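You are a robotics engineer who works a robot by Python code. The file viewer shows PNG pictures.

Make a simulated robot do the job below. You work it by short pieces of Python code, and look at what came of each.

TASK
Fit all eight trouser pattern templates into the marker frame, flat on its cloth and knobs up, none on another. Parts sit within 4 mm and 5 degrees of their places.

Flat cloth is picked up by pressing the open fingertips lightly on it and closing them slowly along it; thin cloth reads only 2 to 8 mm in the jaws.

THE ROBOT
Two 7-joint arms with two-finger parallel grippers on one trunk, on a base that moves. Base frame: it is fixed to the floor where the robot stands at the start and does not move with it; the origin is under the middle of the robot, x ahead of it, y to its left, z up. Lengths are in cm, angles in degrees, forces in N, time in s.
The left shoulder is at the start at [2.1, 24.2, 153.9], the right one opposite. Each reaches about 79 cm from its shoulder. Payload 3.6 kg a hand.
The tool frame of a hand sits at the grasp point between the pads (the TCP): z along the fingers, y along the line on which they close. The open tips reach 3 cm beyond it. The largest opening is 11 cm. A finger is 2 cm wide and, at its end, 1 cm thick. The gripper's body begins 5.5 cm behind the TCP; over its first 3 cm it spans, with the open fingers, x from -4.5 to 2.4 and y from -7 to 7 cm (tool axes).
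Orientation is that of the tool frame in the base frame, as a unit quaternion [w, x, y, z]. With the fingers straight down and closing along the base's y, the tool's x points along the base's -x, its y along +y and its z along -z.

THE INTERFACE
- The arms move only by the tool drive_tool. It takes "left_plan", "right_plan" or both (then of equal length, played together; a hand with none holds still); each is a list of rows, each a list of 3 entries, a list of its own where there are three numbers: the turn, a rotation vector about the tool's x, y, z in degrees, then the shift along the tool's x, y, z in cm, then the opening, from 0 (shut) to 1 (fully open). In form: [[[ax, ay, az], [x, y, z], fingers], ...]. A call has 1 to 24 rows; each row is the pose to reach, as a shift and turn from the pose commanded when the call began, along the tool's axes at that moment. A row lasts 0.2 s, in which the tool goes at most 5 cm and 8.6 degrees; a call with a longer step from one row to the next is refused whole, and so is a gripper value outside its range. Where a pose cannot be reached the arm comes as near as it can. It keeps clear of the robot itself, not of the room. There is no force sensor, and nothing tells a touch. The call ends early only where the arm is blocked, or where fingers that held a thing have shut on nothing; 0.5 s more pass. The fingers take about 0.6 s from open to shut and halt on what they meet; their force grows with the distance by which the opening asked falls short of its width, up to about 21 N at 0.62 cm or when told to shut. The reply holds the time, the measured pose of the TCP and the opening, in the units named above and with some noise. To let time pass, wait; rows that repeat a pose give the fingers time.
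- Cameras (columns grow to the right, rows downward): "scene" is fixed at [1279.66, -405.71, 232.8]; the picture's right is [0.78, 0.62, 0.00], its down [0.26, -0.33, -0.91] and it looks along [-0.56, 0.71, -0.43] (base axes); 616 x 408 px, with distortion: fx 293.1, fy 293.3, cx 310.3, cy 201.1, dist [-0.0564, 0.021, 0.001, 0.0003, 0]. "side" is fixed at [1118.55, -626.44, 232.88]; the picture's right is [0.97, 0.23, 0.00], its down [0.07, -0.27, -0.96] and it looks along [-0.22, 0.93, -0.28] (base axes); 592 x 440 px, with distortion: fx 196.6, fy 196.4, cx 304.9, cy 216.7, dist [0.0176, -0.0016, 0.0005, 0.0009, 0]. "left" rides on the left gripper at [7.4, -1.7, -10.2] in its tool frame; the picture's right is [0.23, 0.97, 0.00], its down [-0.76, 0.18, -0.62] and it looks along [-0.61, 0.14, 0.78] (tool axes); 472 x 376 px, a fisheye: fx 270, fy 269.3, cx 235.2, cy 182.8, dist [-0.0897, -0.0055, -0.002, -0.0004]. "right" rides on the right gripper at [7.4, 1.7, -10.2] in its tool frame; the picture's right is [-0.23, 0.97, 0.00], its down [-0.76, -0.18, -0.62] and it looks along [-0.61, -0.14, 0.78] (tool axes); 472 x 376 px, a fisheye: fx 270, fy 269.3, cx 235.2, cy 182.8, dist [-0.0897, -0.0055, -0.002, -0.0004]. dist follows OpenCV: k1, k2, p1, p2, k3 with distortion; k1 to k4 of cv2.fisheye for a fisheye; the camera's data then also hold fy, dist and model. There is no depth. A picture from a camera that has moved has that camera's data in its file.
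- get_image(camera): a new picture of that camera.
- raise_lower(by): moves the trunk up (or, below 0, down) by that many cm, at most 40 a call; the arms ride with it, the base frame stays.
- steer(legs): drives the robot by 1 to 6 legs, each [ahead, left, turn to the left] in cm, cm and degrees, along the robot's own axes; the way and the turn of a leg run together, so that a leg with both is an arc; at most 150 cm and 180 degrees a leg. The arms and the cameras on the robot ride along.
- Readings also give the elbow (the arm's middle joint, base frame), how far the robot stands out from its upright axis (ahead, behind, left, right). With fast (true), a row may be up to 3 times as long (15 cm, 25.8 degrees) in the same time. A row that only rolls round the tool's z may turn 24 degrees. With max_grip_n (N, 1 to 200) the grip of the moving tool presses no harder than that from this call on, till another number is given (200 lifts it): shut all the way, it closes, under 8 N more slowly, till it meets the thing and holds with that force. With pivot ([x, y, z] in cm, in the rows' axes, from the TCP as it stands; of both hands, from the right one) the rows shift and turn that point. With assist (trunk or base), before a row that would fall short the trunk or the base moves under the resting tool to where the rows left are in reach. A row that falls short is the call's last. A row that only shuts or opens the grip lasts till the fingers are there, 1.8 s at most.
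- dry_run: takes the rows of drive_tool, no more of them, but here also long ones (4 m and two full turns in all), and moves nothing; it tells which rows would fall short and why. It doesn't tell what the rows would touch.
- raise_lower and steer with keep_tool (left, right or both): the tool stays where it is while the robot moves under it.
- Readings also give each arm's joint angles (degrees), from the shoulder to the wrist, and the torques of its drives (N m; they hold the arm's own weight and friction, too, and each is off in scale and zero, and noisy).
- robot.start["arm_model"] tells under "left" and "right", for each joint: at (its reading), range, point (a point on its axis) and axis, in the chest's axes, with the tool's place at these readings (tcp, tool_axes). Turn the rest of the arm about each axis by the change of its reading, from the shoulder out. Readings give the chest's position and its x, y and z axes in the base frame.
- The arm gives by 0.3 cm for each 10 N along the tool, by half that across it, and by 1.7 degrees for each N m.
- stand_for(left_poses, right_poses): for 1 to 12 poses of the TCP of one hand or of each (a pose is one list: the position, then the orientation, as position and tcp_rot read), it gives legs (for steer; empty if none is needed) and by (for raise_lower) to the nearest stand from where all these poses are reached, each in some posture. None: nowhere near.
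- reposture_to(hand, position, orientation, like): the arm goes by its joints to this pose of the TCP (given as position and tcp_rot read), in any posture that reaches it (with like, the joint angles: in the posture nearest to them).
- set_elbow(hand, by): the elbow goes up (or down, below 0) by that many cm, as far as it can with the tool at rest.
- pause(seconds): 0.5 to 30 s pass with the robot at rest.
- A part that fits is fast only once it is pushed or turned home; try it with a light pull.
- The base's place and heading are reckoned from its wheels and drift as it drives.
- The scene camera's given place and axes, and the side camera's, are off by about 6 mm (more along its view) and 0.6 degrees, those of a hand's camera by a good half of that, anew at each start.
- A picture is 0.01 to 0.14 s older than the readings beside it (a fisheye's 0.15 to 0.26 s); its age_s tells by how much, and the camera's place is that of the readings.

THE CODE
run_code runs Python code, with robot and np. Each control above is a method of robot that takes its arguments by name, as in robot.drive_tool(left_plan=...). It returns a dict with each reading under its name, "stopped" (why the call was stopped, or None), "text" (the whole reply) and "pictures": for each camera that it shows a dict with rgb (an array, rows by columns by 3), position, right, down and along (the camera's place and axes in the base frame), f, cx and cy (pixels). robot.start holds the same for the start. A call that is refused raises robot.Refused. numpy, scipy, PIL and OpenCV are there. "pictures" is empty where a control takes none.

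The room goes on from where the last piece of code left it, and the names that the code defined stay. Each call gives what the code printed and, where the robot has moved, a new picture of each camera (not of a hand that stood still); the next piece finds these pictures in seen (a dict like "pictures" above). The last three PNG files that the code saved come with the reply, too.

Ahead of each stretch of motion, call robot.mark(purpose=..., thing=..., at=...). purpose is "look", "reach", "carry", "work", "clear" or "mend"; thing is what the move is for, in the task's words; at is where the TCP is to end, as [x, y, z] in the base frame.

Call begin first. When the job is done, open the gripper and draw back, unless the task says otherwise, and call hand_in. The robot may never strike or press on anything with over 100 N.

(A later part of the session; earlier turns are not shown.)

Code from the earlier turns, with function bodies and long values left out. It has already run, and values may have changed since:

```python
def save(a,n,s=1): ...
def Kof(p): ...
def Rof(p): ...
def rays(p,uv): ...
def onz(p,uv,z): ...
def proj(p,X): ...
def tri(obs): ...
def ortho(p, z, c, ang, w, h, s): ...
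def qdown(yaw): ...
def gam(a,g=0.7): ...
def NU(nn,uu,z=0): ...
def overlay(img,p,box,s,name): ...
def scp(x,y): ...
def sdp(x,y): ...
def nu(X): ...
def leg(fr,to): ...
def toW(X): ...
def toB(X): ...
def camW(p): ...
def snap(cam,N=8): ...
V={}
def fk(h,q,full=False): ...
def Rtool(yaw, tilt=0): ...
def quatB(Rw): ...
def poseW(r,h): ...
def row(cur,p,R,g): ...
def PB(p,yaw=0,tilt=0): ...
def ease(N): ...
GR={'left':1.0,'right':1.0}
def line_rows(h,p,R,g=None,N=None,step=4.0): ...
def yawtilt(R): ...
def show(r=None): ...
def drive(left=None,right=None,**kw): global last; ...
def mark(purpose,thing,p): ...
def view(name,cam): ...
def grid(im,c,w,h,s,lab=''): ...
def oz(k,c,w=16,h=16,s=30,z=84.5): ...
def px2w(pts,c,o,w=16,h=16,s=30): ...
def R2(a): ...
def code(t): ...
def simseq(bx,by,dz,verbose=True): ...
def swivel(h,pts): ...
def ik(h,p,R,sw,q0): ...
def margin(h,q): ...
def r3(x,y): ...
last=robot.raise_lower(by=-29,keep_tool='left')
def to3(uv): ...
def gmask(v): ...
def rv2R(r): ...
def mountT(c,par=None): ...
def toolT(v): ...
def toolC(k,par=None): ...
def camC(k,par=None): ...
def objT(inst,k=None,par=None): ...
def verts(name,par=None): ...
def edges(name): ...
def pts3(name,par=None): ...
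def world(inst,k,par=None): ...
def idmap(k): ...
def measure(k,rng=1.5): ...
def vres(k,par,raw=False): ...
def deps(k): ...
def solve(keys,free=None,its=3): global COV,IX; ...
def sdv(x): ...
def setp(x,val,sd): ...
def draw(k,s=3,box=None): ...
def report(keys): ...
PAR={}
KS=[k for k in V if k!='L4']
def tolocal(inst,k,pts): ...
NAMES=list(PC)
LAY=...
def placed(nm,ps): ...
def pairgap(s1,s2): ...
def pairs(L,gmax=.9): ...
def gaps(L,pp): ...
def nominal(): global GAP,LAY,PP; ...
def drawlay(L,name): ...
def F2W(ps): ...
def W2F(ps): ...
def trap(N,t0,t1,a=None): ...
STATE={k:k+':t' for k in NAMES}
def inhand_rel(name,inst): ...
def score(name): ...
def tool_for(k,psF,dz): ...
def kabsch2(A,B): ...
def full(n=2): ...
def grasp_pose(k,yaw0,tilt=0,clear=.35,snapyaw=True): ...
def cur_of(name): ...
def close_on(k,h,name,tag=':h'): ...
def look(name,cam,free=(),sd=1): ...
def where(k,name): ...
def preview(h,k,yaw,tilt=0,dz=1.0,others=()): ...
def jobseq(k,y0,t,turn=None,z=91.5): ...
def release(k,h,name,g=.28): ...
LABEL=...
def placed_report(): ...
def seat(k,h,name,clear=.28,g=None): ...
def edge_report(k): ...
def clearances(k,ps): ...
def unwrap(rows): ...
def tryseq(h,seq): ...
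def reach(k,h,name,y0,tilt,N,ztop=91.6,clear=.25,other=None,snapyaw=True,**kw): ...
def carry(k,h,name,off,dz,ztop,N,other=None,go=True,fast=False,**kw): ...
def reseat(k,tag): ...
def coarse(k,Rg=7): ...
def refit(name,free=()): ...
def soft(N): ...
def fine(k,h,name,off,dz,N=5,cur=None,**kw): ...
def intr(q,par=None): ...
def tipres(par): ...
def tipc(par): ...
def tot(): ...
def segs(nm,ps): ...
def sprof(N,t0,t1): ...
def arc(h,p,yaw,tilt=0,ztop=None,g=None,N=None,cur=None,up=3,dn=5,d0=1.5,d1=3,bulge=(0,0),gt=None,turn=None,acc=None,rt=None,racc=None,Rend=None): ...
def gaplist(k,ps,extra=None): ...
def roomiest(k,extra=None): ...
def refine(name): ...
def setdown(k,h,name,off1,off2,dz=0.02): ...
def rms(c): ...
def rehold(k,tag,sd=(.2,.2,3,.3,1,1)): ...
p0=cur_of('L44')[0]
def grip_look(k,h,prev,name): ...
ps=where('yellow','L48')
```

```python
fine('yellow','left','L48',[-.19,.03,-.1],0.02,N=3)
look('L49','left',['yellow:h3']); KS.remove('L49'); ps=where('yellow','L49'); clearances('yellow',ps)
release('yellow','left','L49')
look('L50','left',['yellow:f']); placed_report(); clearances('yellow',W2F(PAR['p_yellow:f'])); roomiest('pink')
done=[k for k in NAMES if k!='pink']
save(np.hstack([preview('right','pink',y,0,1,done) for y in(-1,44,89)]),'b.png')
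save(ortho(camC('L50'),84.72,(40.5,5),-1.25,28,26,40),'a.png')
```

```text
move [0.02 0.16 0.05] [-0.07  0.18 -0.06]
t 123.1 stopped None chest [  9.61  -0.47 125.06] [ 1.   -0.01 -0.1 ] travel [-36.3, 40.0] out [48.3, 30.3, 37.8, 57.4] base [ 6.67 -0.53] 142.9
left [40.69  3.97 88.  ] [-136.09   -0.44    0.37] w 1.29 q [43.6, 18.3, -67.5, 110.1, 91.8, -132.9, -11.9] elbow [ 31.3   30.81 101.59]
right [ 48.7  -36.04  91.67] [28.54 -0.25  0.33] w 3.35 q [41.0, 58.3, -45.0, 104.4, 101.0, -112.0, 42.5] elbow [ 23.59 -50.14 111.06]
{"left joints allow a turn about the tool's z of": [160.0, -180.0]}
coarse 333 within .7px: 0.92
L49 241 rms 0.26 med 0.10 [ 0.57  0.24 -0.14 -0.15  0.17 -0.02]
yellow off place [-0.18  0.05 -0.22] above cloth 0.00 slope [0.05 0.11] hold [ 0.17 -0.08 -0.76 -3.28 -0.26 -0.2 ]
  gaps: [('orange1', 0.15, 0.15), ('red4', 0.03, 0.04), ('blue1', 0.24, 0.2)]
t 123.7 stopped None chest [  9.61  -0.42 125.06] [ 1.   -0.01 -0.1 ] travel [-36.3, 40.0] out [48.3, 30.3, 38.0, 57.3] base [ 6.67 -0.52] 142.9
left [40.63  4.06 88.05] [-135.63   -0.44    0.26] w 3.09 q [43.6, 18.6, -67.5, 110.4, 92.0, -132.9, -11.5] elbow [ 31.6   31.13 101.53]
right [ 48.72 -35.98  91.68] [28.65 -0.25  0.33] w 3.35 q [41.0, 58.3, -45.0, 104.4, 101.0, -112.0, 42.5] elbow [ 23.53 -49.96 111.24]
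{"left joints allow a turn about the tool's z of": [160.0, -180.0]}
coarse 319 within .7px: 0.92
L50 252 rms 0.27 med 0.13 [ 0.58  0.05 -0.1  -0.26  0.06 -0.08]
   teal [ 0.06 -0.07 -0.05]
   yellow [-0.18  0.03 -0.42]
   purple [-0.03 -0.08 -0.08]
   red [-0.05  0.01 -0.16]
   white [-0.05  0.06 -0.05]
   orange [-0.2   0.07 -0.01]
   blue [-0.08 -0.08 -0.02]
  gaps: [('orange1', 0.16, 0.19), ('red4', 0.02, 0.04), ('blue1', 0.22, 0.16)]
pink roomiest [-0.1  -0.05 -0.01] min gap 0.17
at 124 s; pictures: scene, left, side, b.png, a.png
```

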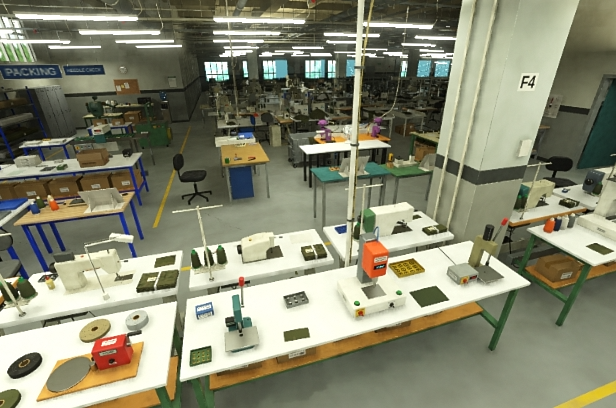

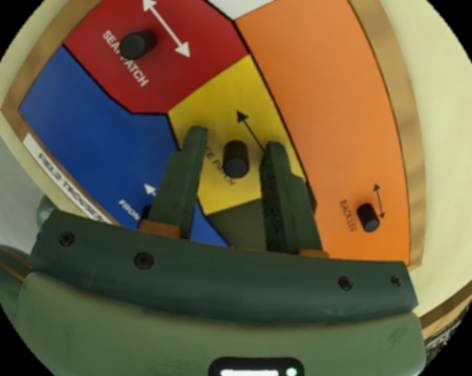

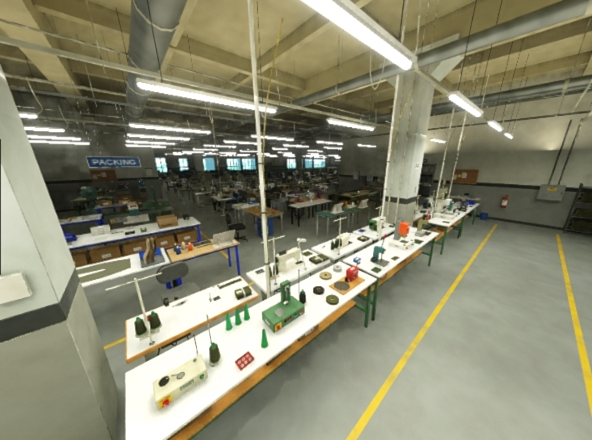

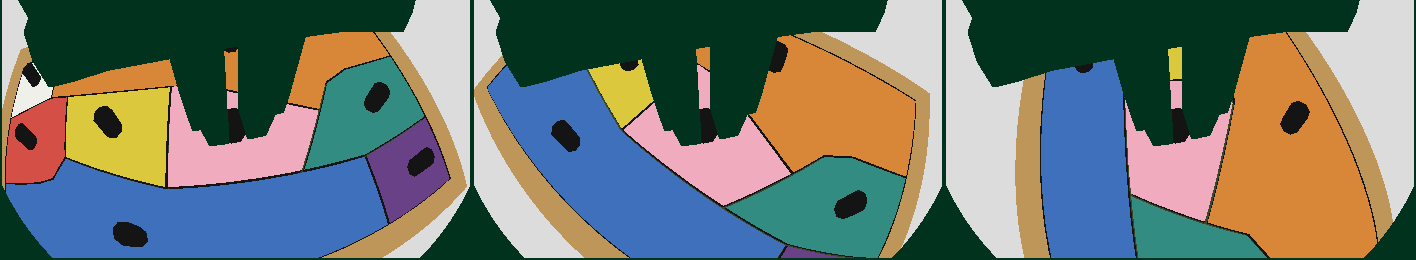

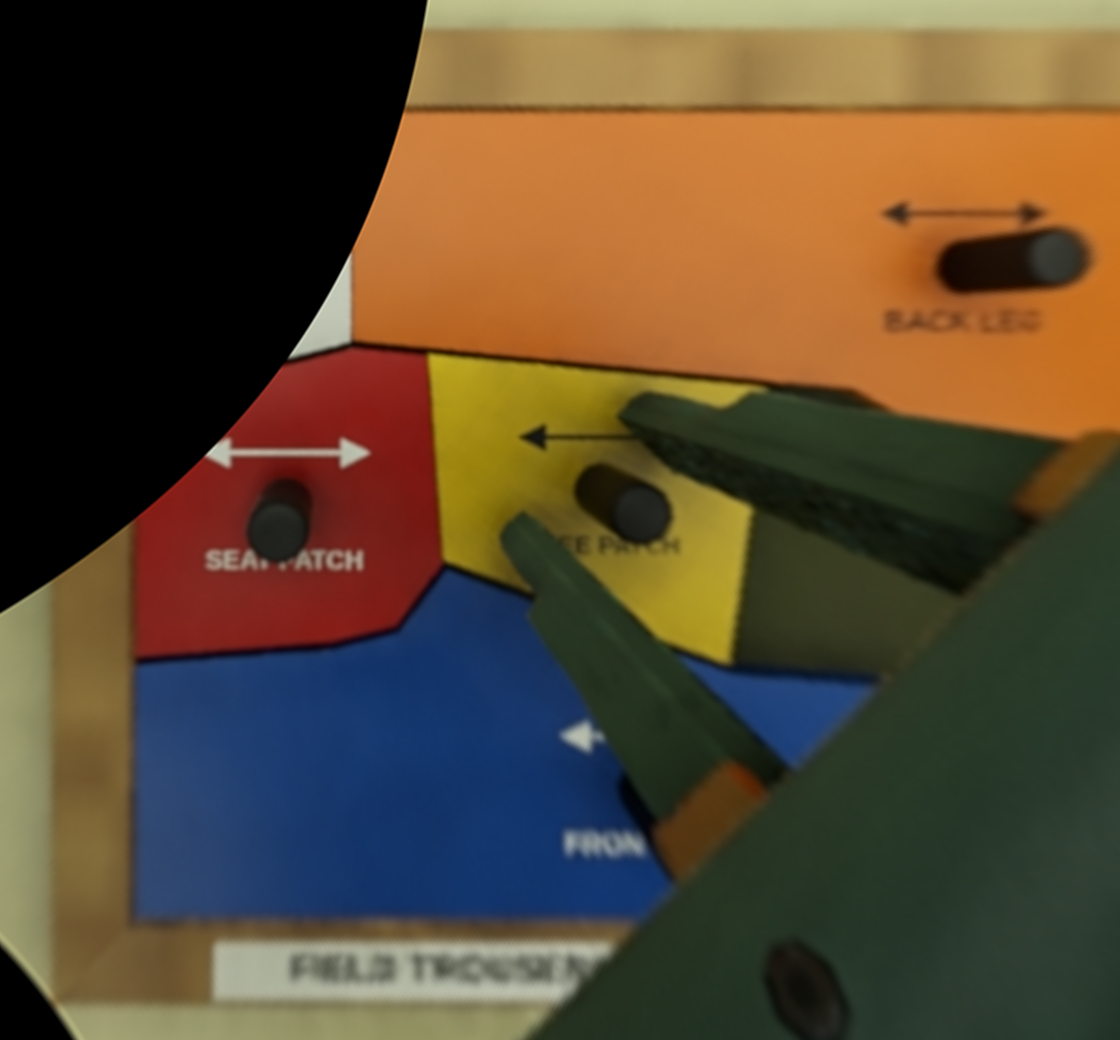

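```python
look('R50','right'); KS.remove('R50')
p,yaw=grasp_pose('pink',28,0,clear=.34)
Lr=arc('left',(42,33,98),-100,ztop=94,g=1.0,N=14,cur=cur_of('L50'),up=4,dn=11,d0=2,d1=0,gt=(3,9))
Rr=arc('right',p,yaw,ztop=91.6,g=.3,N=10,cur=cur_of('R50'),up=2,d0=0,d1=4.5,dn=6); Rr=[[[0,0,0],[0,0,0],GR['right']]]*4+Rr
t=robot.dry_run(left_plan=Lr,right_plan=Rr)['text']; print(t)
if t.startswith('every'):
    mark('reach',LABEL['pink'],p); drive(Lr,Rr)
    look('R51','right'); print(inhand_rel('R51','pink:t')); save(draw('R51'),'a.png')
```

```text
coarse 109 within .7px: 0.93
R50 100 rms 0.23 med 0.19 [ 0.21 -0.06 -0.05 -0.22 -0.11 -0.12]
every row is in reach
t 126.8 stopped None chest [  9.57  -0.5  125.06] [ 1.   -0.01 -0.1 ] travel [-36.3, 40.0] out [45.9, 30.3, 60.4, 55.5] base [ 6.68 -0.53] 142.9
left [41.5  32.84 98.28] [-100.13   -0.6     0.36] w 10.99 q [38.4, 70.5, -41.0, 127.4, 111.4, -116.5, -12.4] elbow [ 20.29  52.56 115.92]
right [ 46.63 -30.62  87.62] [28.65  0.44  0.26] w 3.35 q [36.0, 52.8, -47.4, 108.0, 92.3, -109.4, 48.3] elbow [ 23.32 -48.03 108.14]
{"left joints allow a turn about the tool's z of": [180.0, -180.0], "right joints allow a turn about the tool's z of": [120.0, -220.0]}
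coarse 125 within .7px: 0.91
R51 118 rms 0.30 med 0.19 [ 0.27 -0.06 -0.13 -0.08  0.03 -0.04]
(array([0.03, 0.12, 3.28]), np.float64(-0.079328335430489))
at 127 s; pictures: scene, right, left, side, a.png
```

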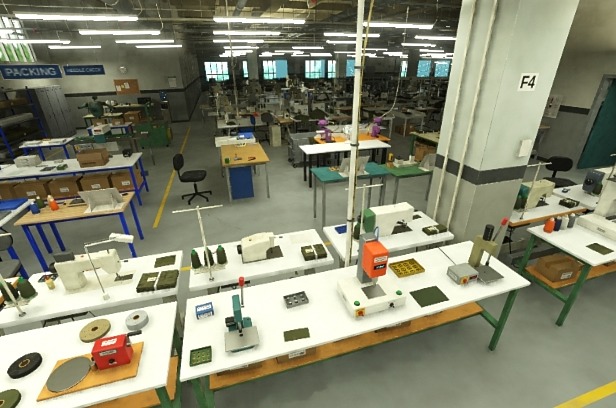

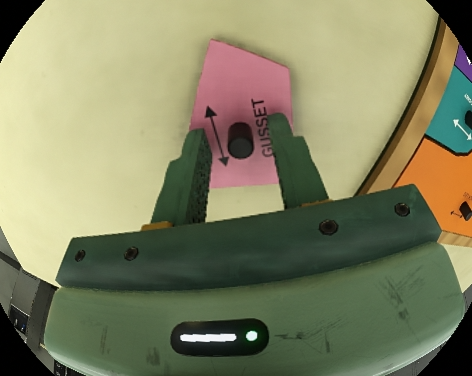

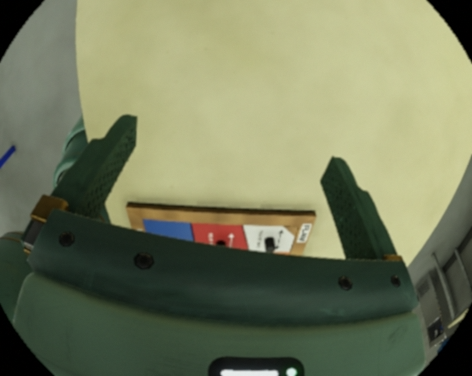

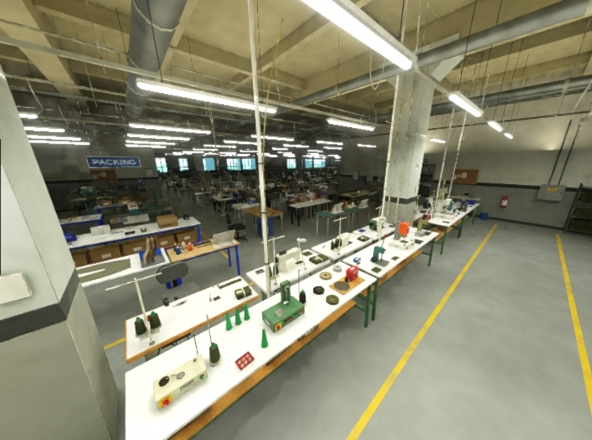

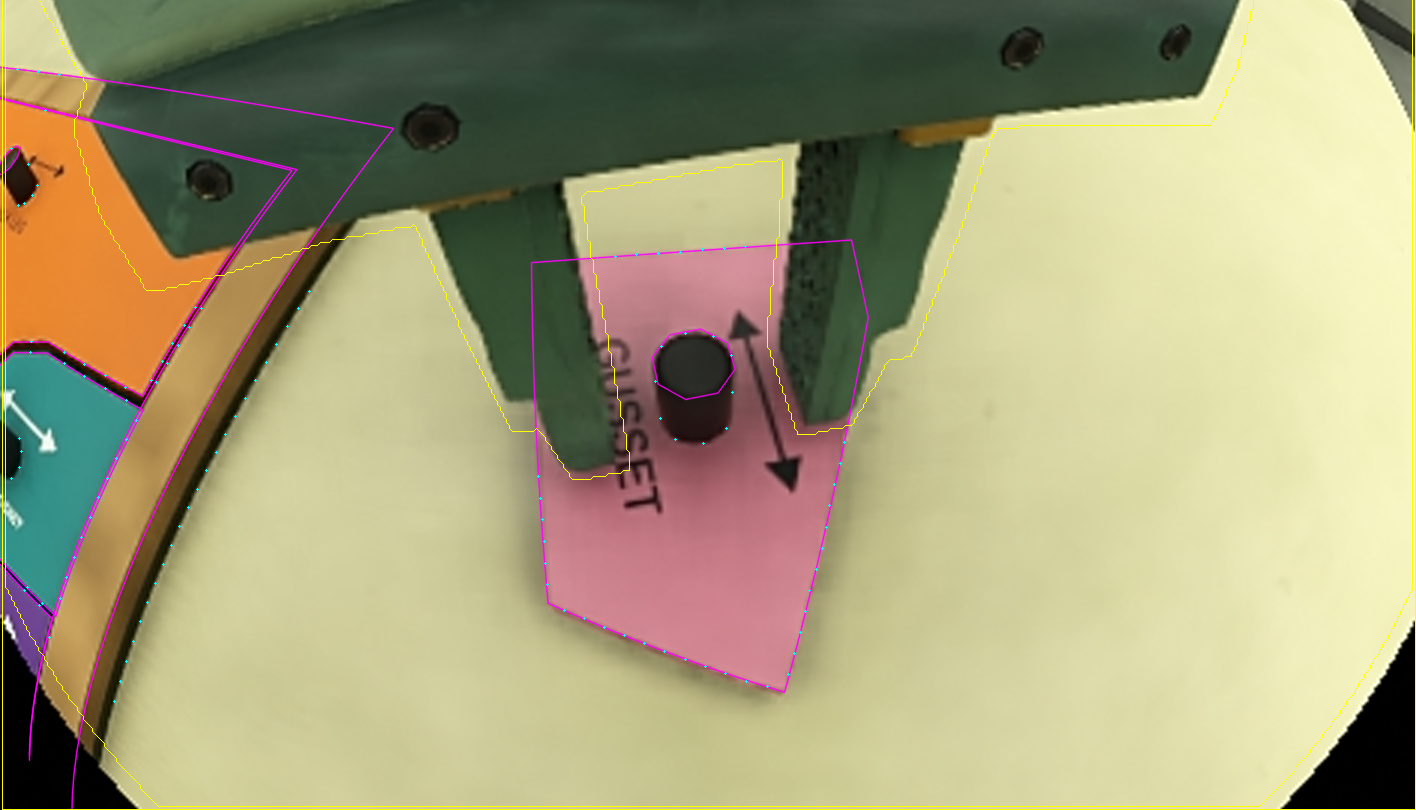

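```python
refine('R51')
if grip_look('pink','right','R51','R52'):
    off=roomiest('pink')
    if carry('pink','right','R52',off+[0,-.12,0],1.15,92.0,17,rt=(1,13.5),racc=3,dn=5,d1=4,acc=4):
        rehold('pink',':h2',(.1,.1,1,.05,.4,.4)); look('R53','right',['pink:h2']); clearances('pink',where('pink','R53')); save(draw('R53'),'a.png')
```

```text
z [83.8   0.55  1.02  0.37  1.75  0.66]
frame [34.18 20.09  2.06  1.99  1.97]
p_frame [ 40.47  -1.44 -91.24]
m_left [-0.14  0.22  0.73  0.49  0.33  0.19]
m_right [-0.38 -0.26  0.02 -0.07 -0.08 -0.31]
tip [0.92 5.54 2.92]
[0.14 0.14]
   teal [ 0.08 -0.08 -0.02]
   yellow [-0.18  0.04 -0.36]
   purple [-0.01 -0.09 -0.1 ]
   red [-0.06  0.01 -0.07]
   white [-0.06  0.07 -0.1 ]
   orange [-0.19  0.08 -0.01]
   blue [-0.07 -0.09 -0.05]
t 127.4 stopped None chest [  9.53  -0.49 125.06] [ 1.   -0.01 -0.1 ] travel [-36.3, 40.0] out [45.8, 30.3, 60.4, 55.5] base [ 6.68 -0.53] 142.9
left [41.48 32.82 98.28] [-100.24   -0.49    0.32] w 10.99 q [38.4, 70.4, -41.1, 127.4, 111.5, -116.7, -12.3] elbow [ 20.29  52.56 115.92]
right [ 46.6  -30.59  87.67] [28.65  0.44  0.26] w 1.24 q [36.0, 52.8, -47.5, 108.1, 92.4, -109.4, 48.4] elbow [ 23.33 -48.23 107.91]
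{"right joints allow a turn about the tool's z of": [120.0, -220.0]}
coarse 124 within .7px: 0.91
R52 108 rms 0.24 med 0.12 [-0.05 -0.01  0.07 -0.01  0.04  0.03]
pink off place [ 26.73   8.1  -59.94] above cloth -0.36 slope [-0.17  0.12] hold [-0.02 -0.   -0.04 -3.36  0.13  0.21]
(array([-0.  , -0.01,  3.36]), np.float64(-0.10643722981890846))
pink roomiest [-0.09 -0.05 -0.01] min gap 0.16
every row is in reach
t 131.0 stopped None chest [  9.64  -0.33 124.92] [ 1.   -0.01 -0.1 ] travel [-36.3, 40.0] out [42.3, 30.3, 60.4, 36.9] base [ 6.68 -0.53] 142.9
left [41.49 32.81 98.27] [-100.24   -0.53    0.21] w 10.99 q [38.5, 70.5, -41.0, 127.5, 111.6, -116.8, -12.2] elbow [ 20.72  52.39 115.98]
right [39.   -3.6  89.13] [88.5   0.3   0.36] w 1.24 q [46.2, 17.1, -71.0, 112.2, 96.0, -134.1, 41.4] elbow [ 31.65 -31.24 102.18]
{"right joints allow a turn about the tool's z of": [130.0, -220.0]}
coarse 259 within .7px: 0.90
R53 194 rms 0.18 med 0.09 [ 0.52 -0.15  0.08  0.03 -0.01 -0.03]
pink off place [-0.17 -0.06 -0.04] above cloth 1.18 slope [ 0.29 -0.05] hold [-0.01 -0.01  0.03 -3.35  0.16 -0.25]
  gaps: [('orange1', 0.19, 0.34), ('orange2', 0.24, 0.27), ('yellow3', 0.2, 0.14), ('teal2', 0.36, 0.35), ('blue0', 0.15, 0.18)]
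at 131 s; pictures: scene, right, side, a.png
```

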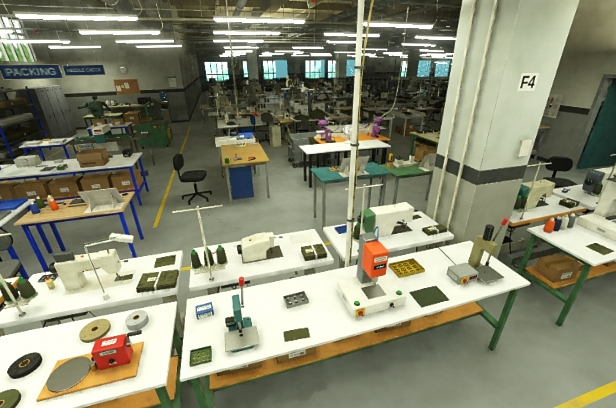

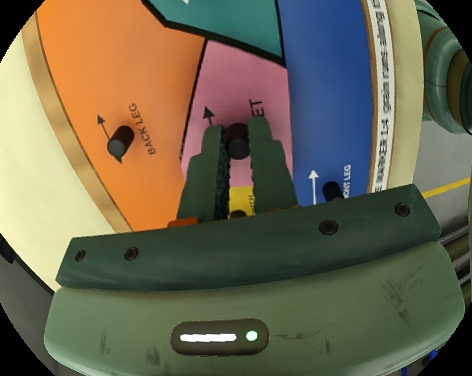

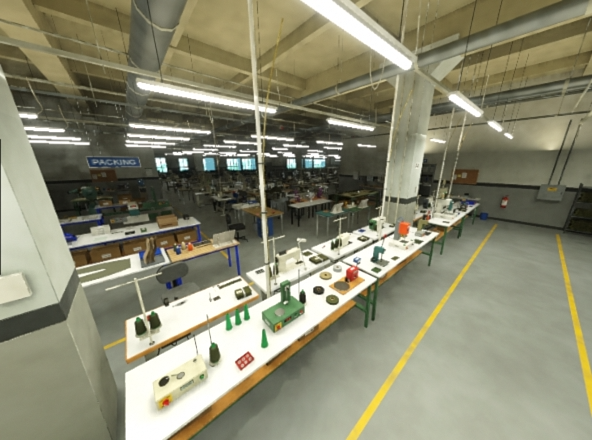

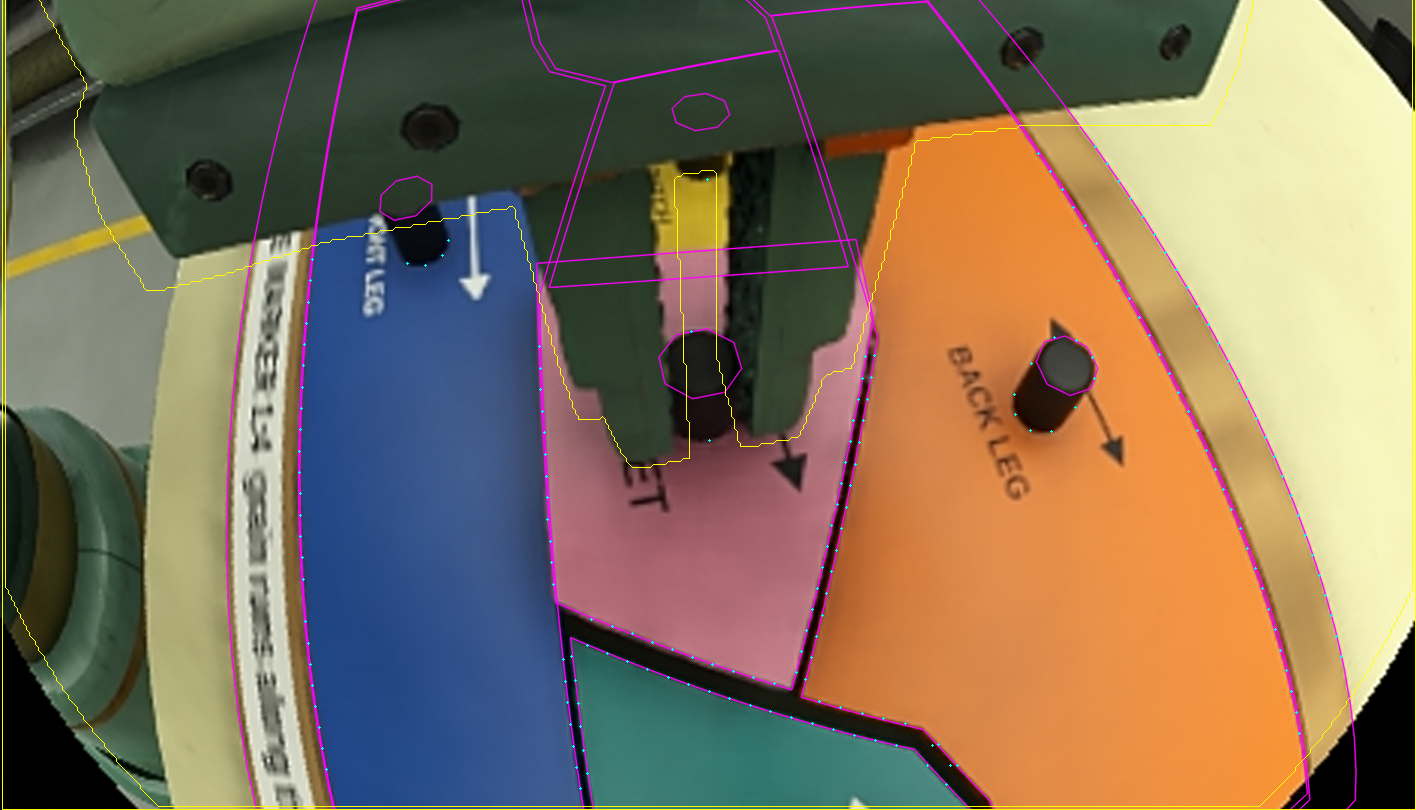

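```python
setdown('pink','right','R53',[-.11,-.04,0],[-.08,-.04,0],dz=0.04)
rehold('pink',':h3',(.1,.1,1,.05,.5,.5)); look('R54','right',['pink:h3']); KS.remove('R54'); clearances('pink',where('pink','R54'))
save(ortho(camC('R54'),84.72,(40.5,-4),-1.25,24,26,40),'a.png')
```

```text
t 132.4 stopped None chest [  9.63  -0.34 124.92] [ 1.   -0.01 -0.1 ] travel [-36.3, 40.0] out [42.3, 30.3, 60.4, 37.0] base [ 6.68 -0.53] 142.9
left [41.48 32.81 98.27] [-100.24   -0.53    0.21] w 10.99 q [38.5, 70.5, -41.1, 127.5, 111.6, -116.8, -12.2] elbow [ 20.72  52.39 115.98]
right [38.91 -3.84 88.13] [88.75  0.25  0.26] w 1.24 q [44.7, 17.2, -70.8, 111.4, 93.1, -132.7, 38.9] elbow [ 31.45 -31.37 101.48]
{"right joints allow a turn about the tool's z of": [130.0, -210.0]}
torque change [-0.73  0.68 -0.99 -1.01  0.11  0.1  -0.1 ]
coarse 270 within .7px: 0.89
R54 185 rms 0.16 med 0.09 [ 0.55 -0.22 -0.13 -0.15  0.    0.27]
pink off place [-0.01 -0.02  0.42] above cloth -0.03 slope [1.   0.15] hold [-0.02 -0.01 -0.11 -3.37  0.09 -0.65]
  gaps: [('orange1', 0.17, 0.29), ('orange2', 0.15, 0.12), ('yellow3', 0.37, 0.26), ('teal2', 0.25, 0.28), ('blue0', 0.17, 0.26)]
at 132 s; pictures: scene, right, side, a.png
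```

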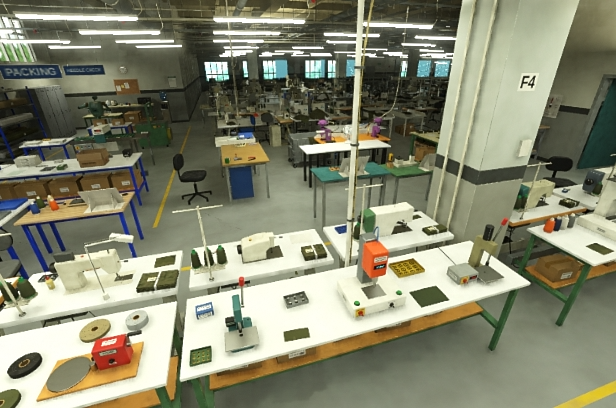

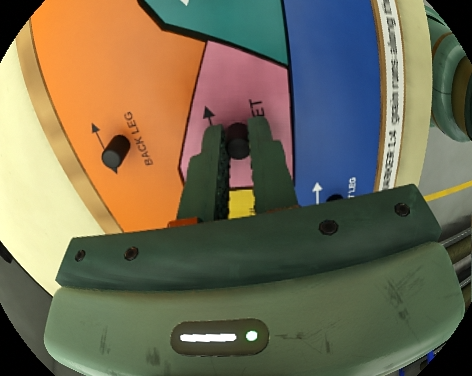

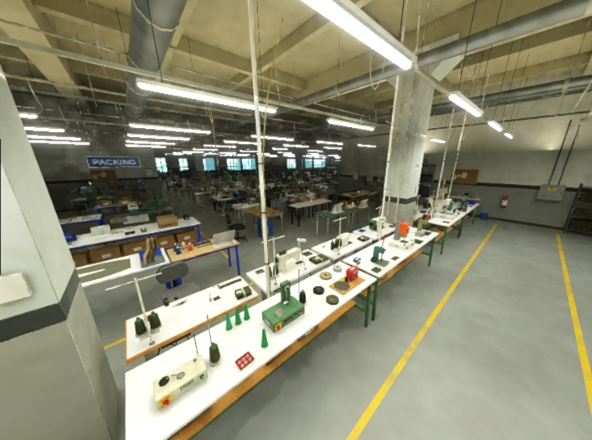

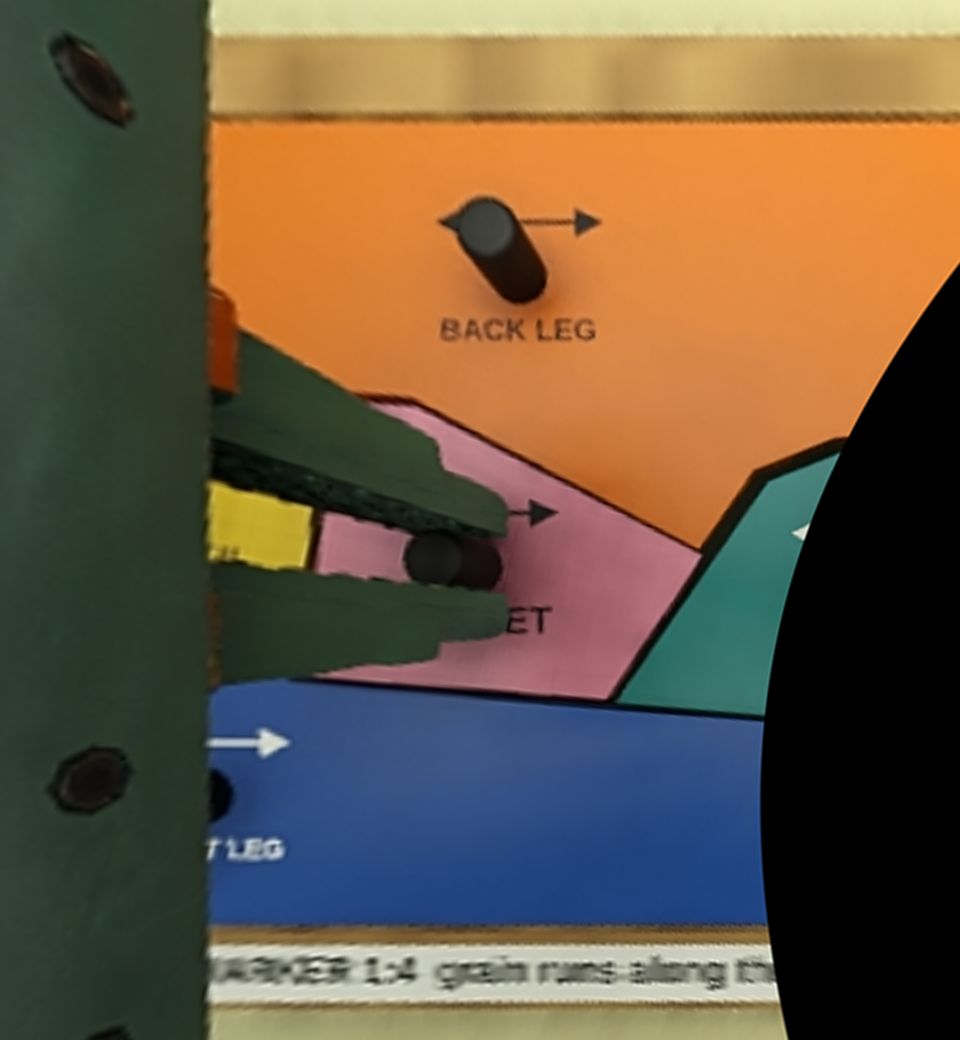

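```python
release('pink','right','R54')
look('R55','right',['pink:f']); placed_report()
for tgt,tl in(((42,-21,105),20),((42,-22,102),22)):
    Rr=arc('right',tgt,89,tl,ztop=94,g=1.0,N=13,cur=cur_of('R55'),up=4,dn=11,d0=2,d1=0,gt=(3,8))
    t=robot.dry_run(right_plan=Rr)['text']; print(t[:200])
    if t.startswith('every'): break
if t.startswith('every'):
    mark('clear',LABEL['pink'],tgt); drive(right=Rr)
    look('R56','right'); save(V['R56']['rgb'][:270][::-1,::-1],'b.png',3)
    save(ortho(camC('R56'),84.72,(40.5,-1.4),-1.25,42,27,35),'a.png')
```

```text
t 133.0 stopped None chest [  9.65  -0.34 124.91] [ 1.   -0.01 -0.1 ] travel [-36.3, 40.0] out [42.3, 30.3, 60.4, 36.9] base [ 6.68 -0.53] 142.9
left [41.49 32.8  98.27] [-100.24   -0.53    0.21] w 10.99 q [38.5, 70.5, -41.0, 127.5, 111.6, -116.8, -12.2] elbow [ 20.72  52.39 115.98]
right [38.96 -3.66 88.  ] [89.01 -0.05  0.41] w 3.07 q [44.7, 17.1, -71.0, 111.1, 93.1, -132.8, 38.9] elbow [ 31.45 -31.37 101.48]
{"right joints allow a turn about the tool's z of": [130.0, -210.0]}
coarse 262 within .7px: 0.96
R55 192 rms 0.16 med 0.09 [ 0.44 -0.13  0.02 -0.16 -0.08  0.05]
   teal [ 0.08 -0.08 -0.02]
   yellow [-0.18  0.04 -0.36]
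   purple [-0.01 -0.09 -0.1 ]
   pink [-0.04 -0.07  0.25]
   red [-0.06  0.01 -0.07]
   white [-0.06  0.07 -0.1 ]
   orange [-0.19  0.08 -0.01]
   blue [-0.07 -0.09 -0.05]
every row is in reach
t 136.1 stopped None chest [  9.59  -0.45 124.95] [ 1.   -0.01 -0.1 ] travel [-36.3, 40.0] out [42.5, 30.3, 60.4, 55.4] base [ 6.68 -0.53] 142.9
left [41.5  32.81 98.27] [-100.24   -0.53    0.21] w 10.99 q [38.4, 70.4, -41.1, 127.4, 111.5, -116.7, -12.3] elbow [ 20.29  52.47 116.03]
right [ 41.47 -20.86 104.87] [88.99 20.25 -0.04] w 11.03 q [43.0, 51.8, -31.8, 131.4, 127.3, -124.2, 17.0] elbow [ 25.42 -48.39 110.14]
{"right joints allow a turn about the tool's z of": [170.0, -210.0]}
coarse 325 within .7px: 0.93
R56 290 rms 0.25 med 0.14 [ 0.42 -0.34 -0.05  0.03 -0.07  0.05]
at 136 s; pictures: scene, right, side, b.png, a.png
```

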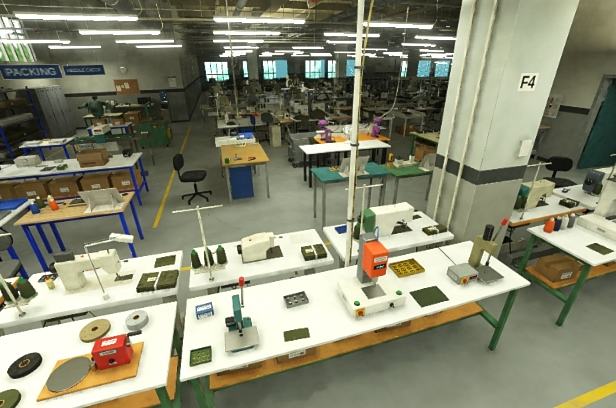

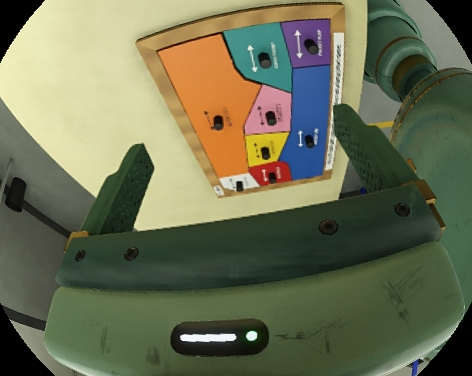

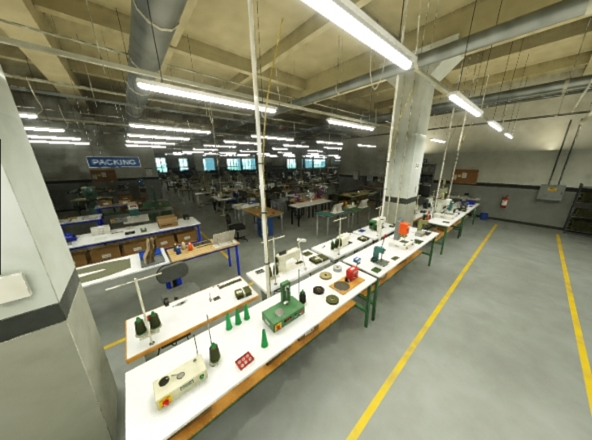

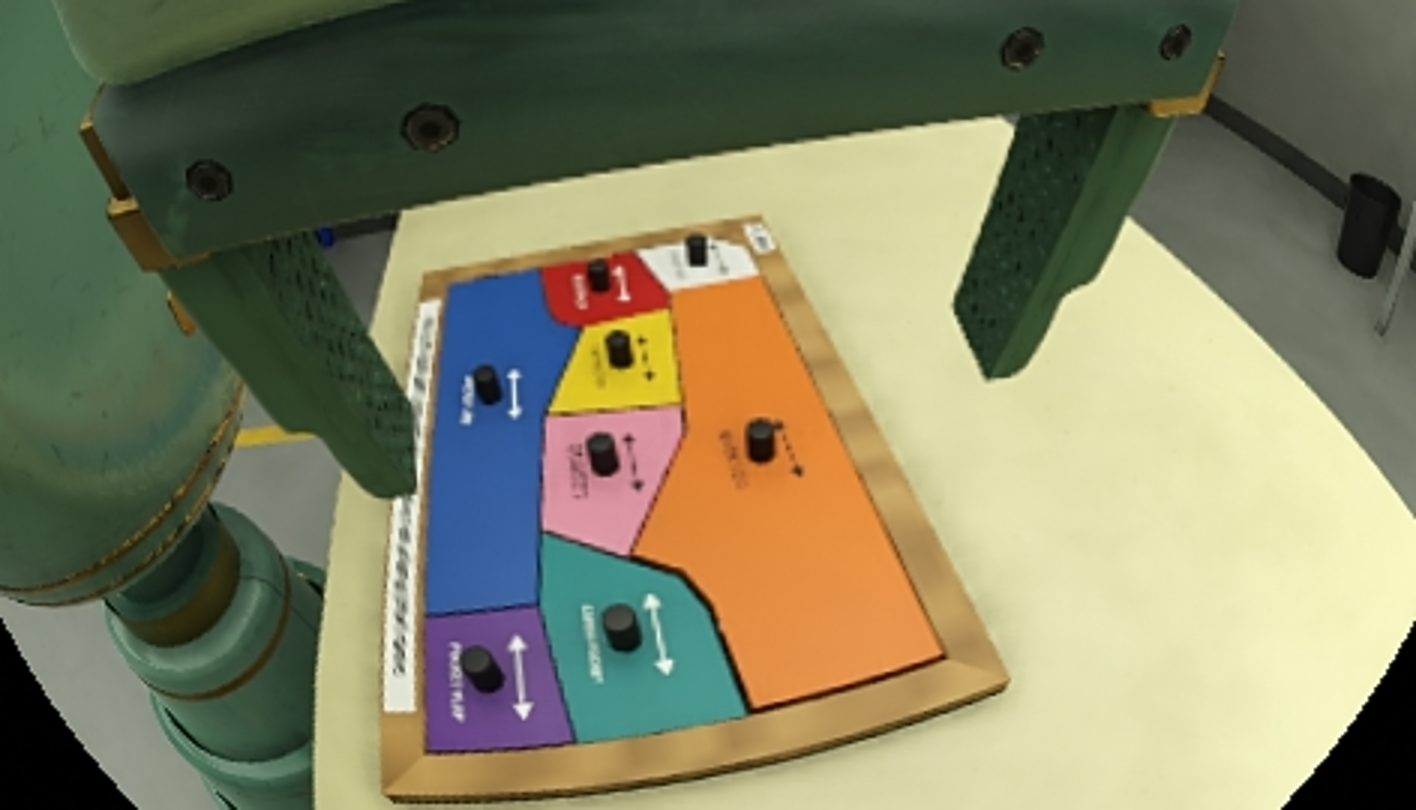

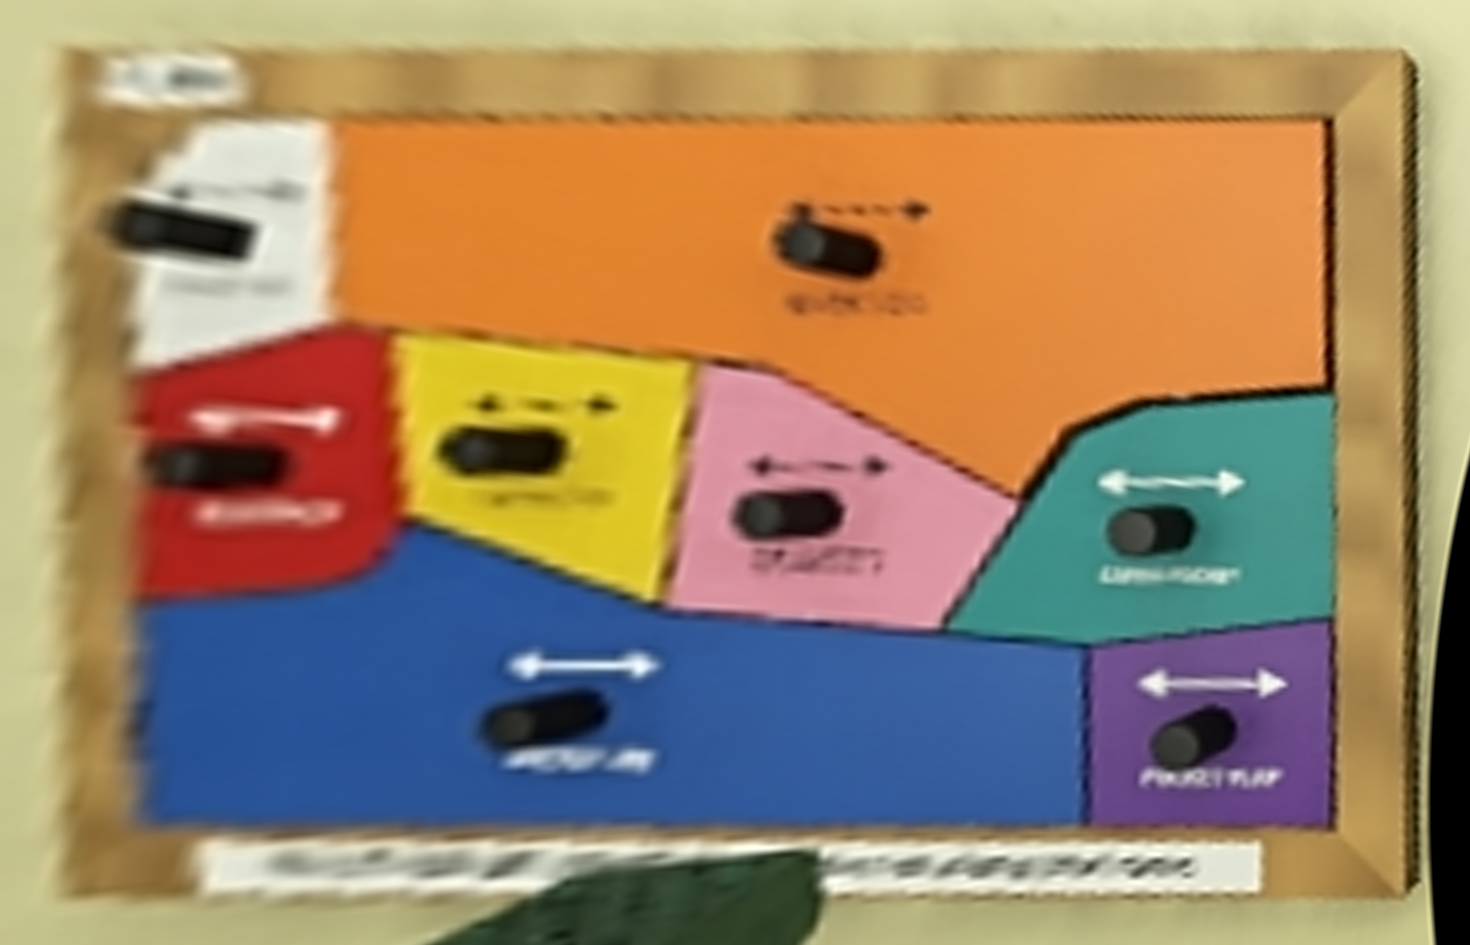

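```python
for k in NAMES:
    o=STATE[k]; STATE[k]=k+':fz'; setp('p_'+STATE[k],PAR['p_'+o],np.array([.5,.5,3]))
V['R56']['inst']=list(STATE.values()); fr=['p_'+i for i in STATE.values()]
for rng in(1.25,1.1,1.1): measure('R56',rng); solve(['R56'],free=fr,its=3)
report(['R56'])
for k in NAMES:
    d=W2F(PAR['p_'+STATE[k]])-LAY[k]; print(k,'%.1f mm, %.1f deg'%(10*np.hypot(*d[:2]),d[2]),len(V['R56']['obs'].get(STATE[k],[])))
save(draw('R56',6,(120,0,360,210)),'a.png')
```

```text
R56 293 rms 0.23 med 0.13 [ 0.42 -0.34 -0.05  0.03 -0.07  0.05]
teal 1.2 mm, 0.1 deg 29
yellow 2.3 mm, -0.2 deg 24
purple 1.0 mm, -0.0 deg 28
pink 0.7 mm, 0.1 deg 28
red 1.6 mm, -1.1 deg 14
white 1.1 mm, -1.3 deg 16
orange 2.2 mm, 0.1 deg 43
blue 1.5 mm, 0.1 deg 30
at 136 s; pictures: a.png
```

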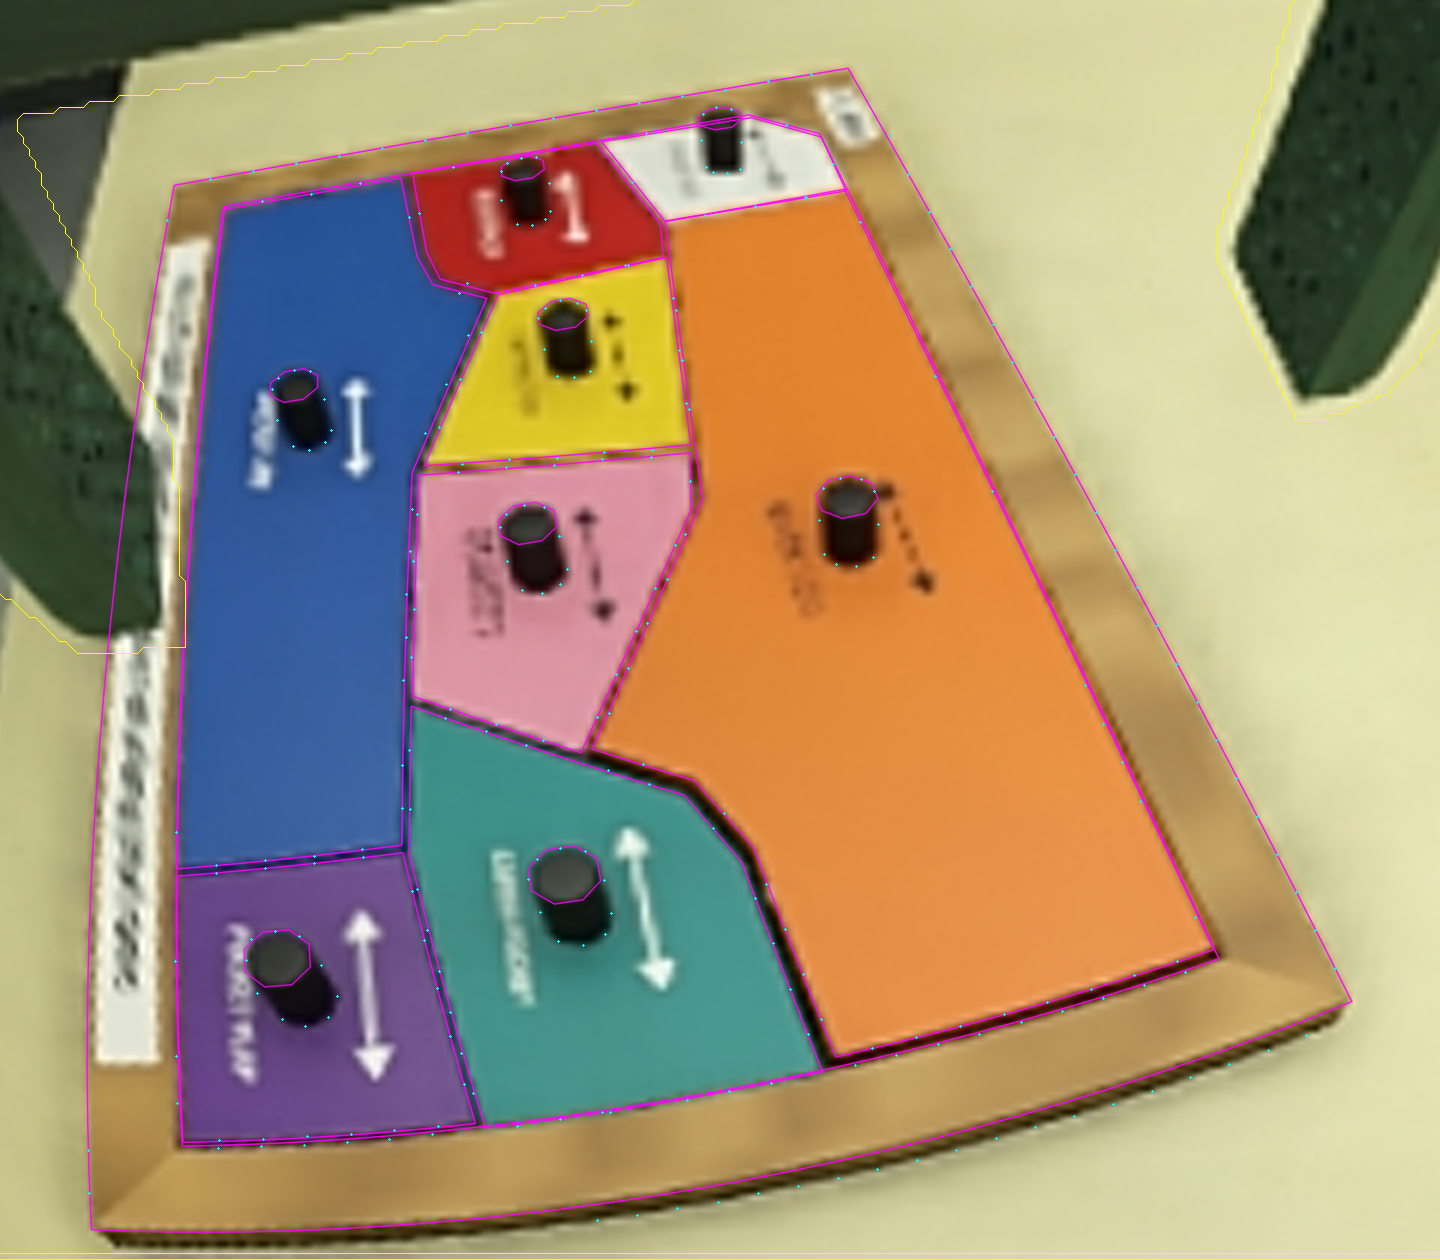

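Request:
hand_in()

```text
Handed in.
```

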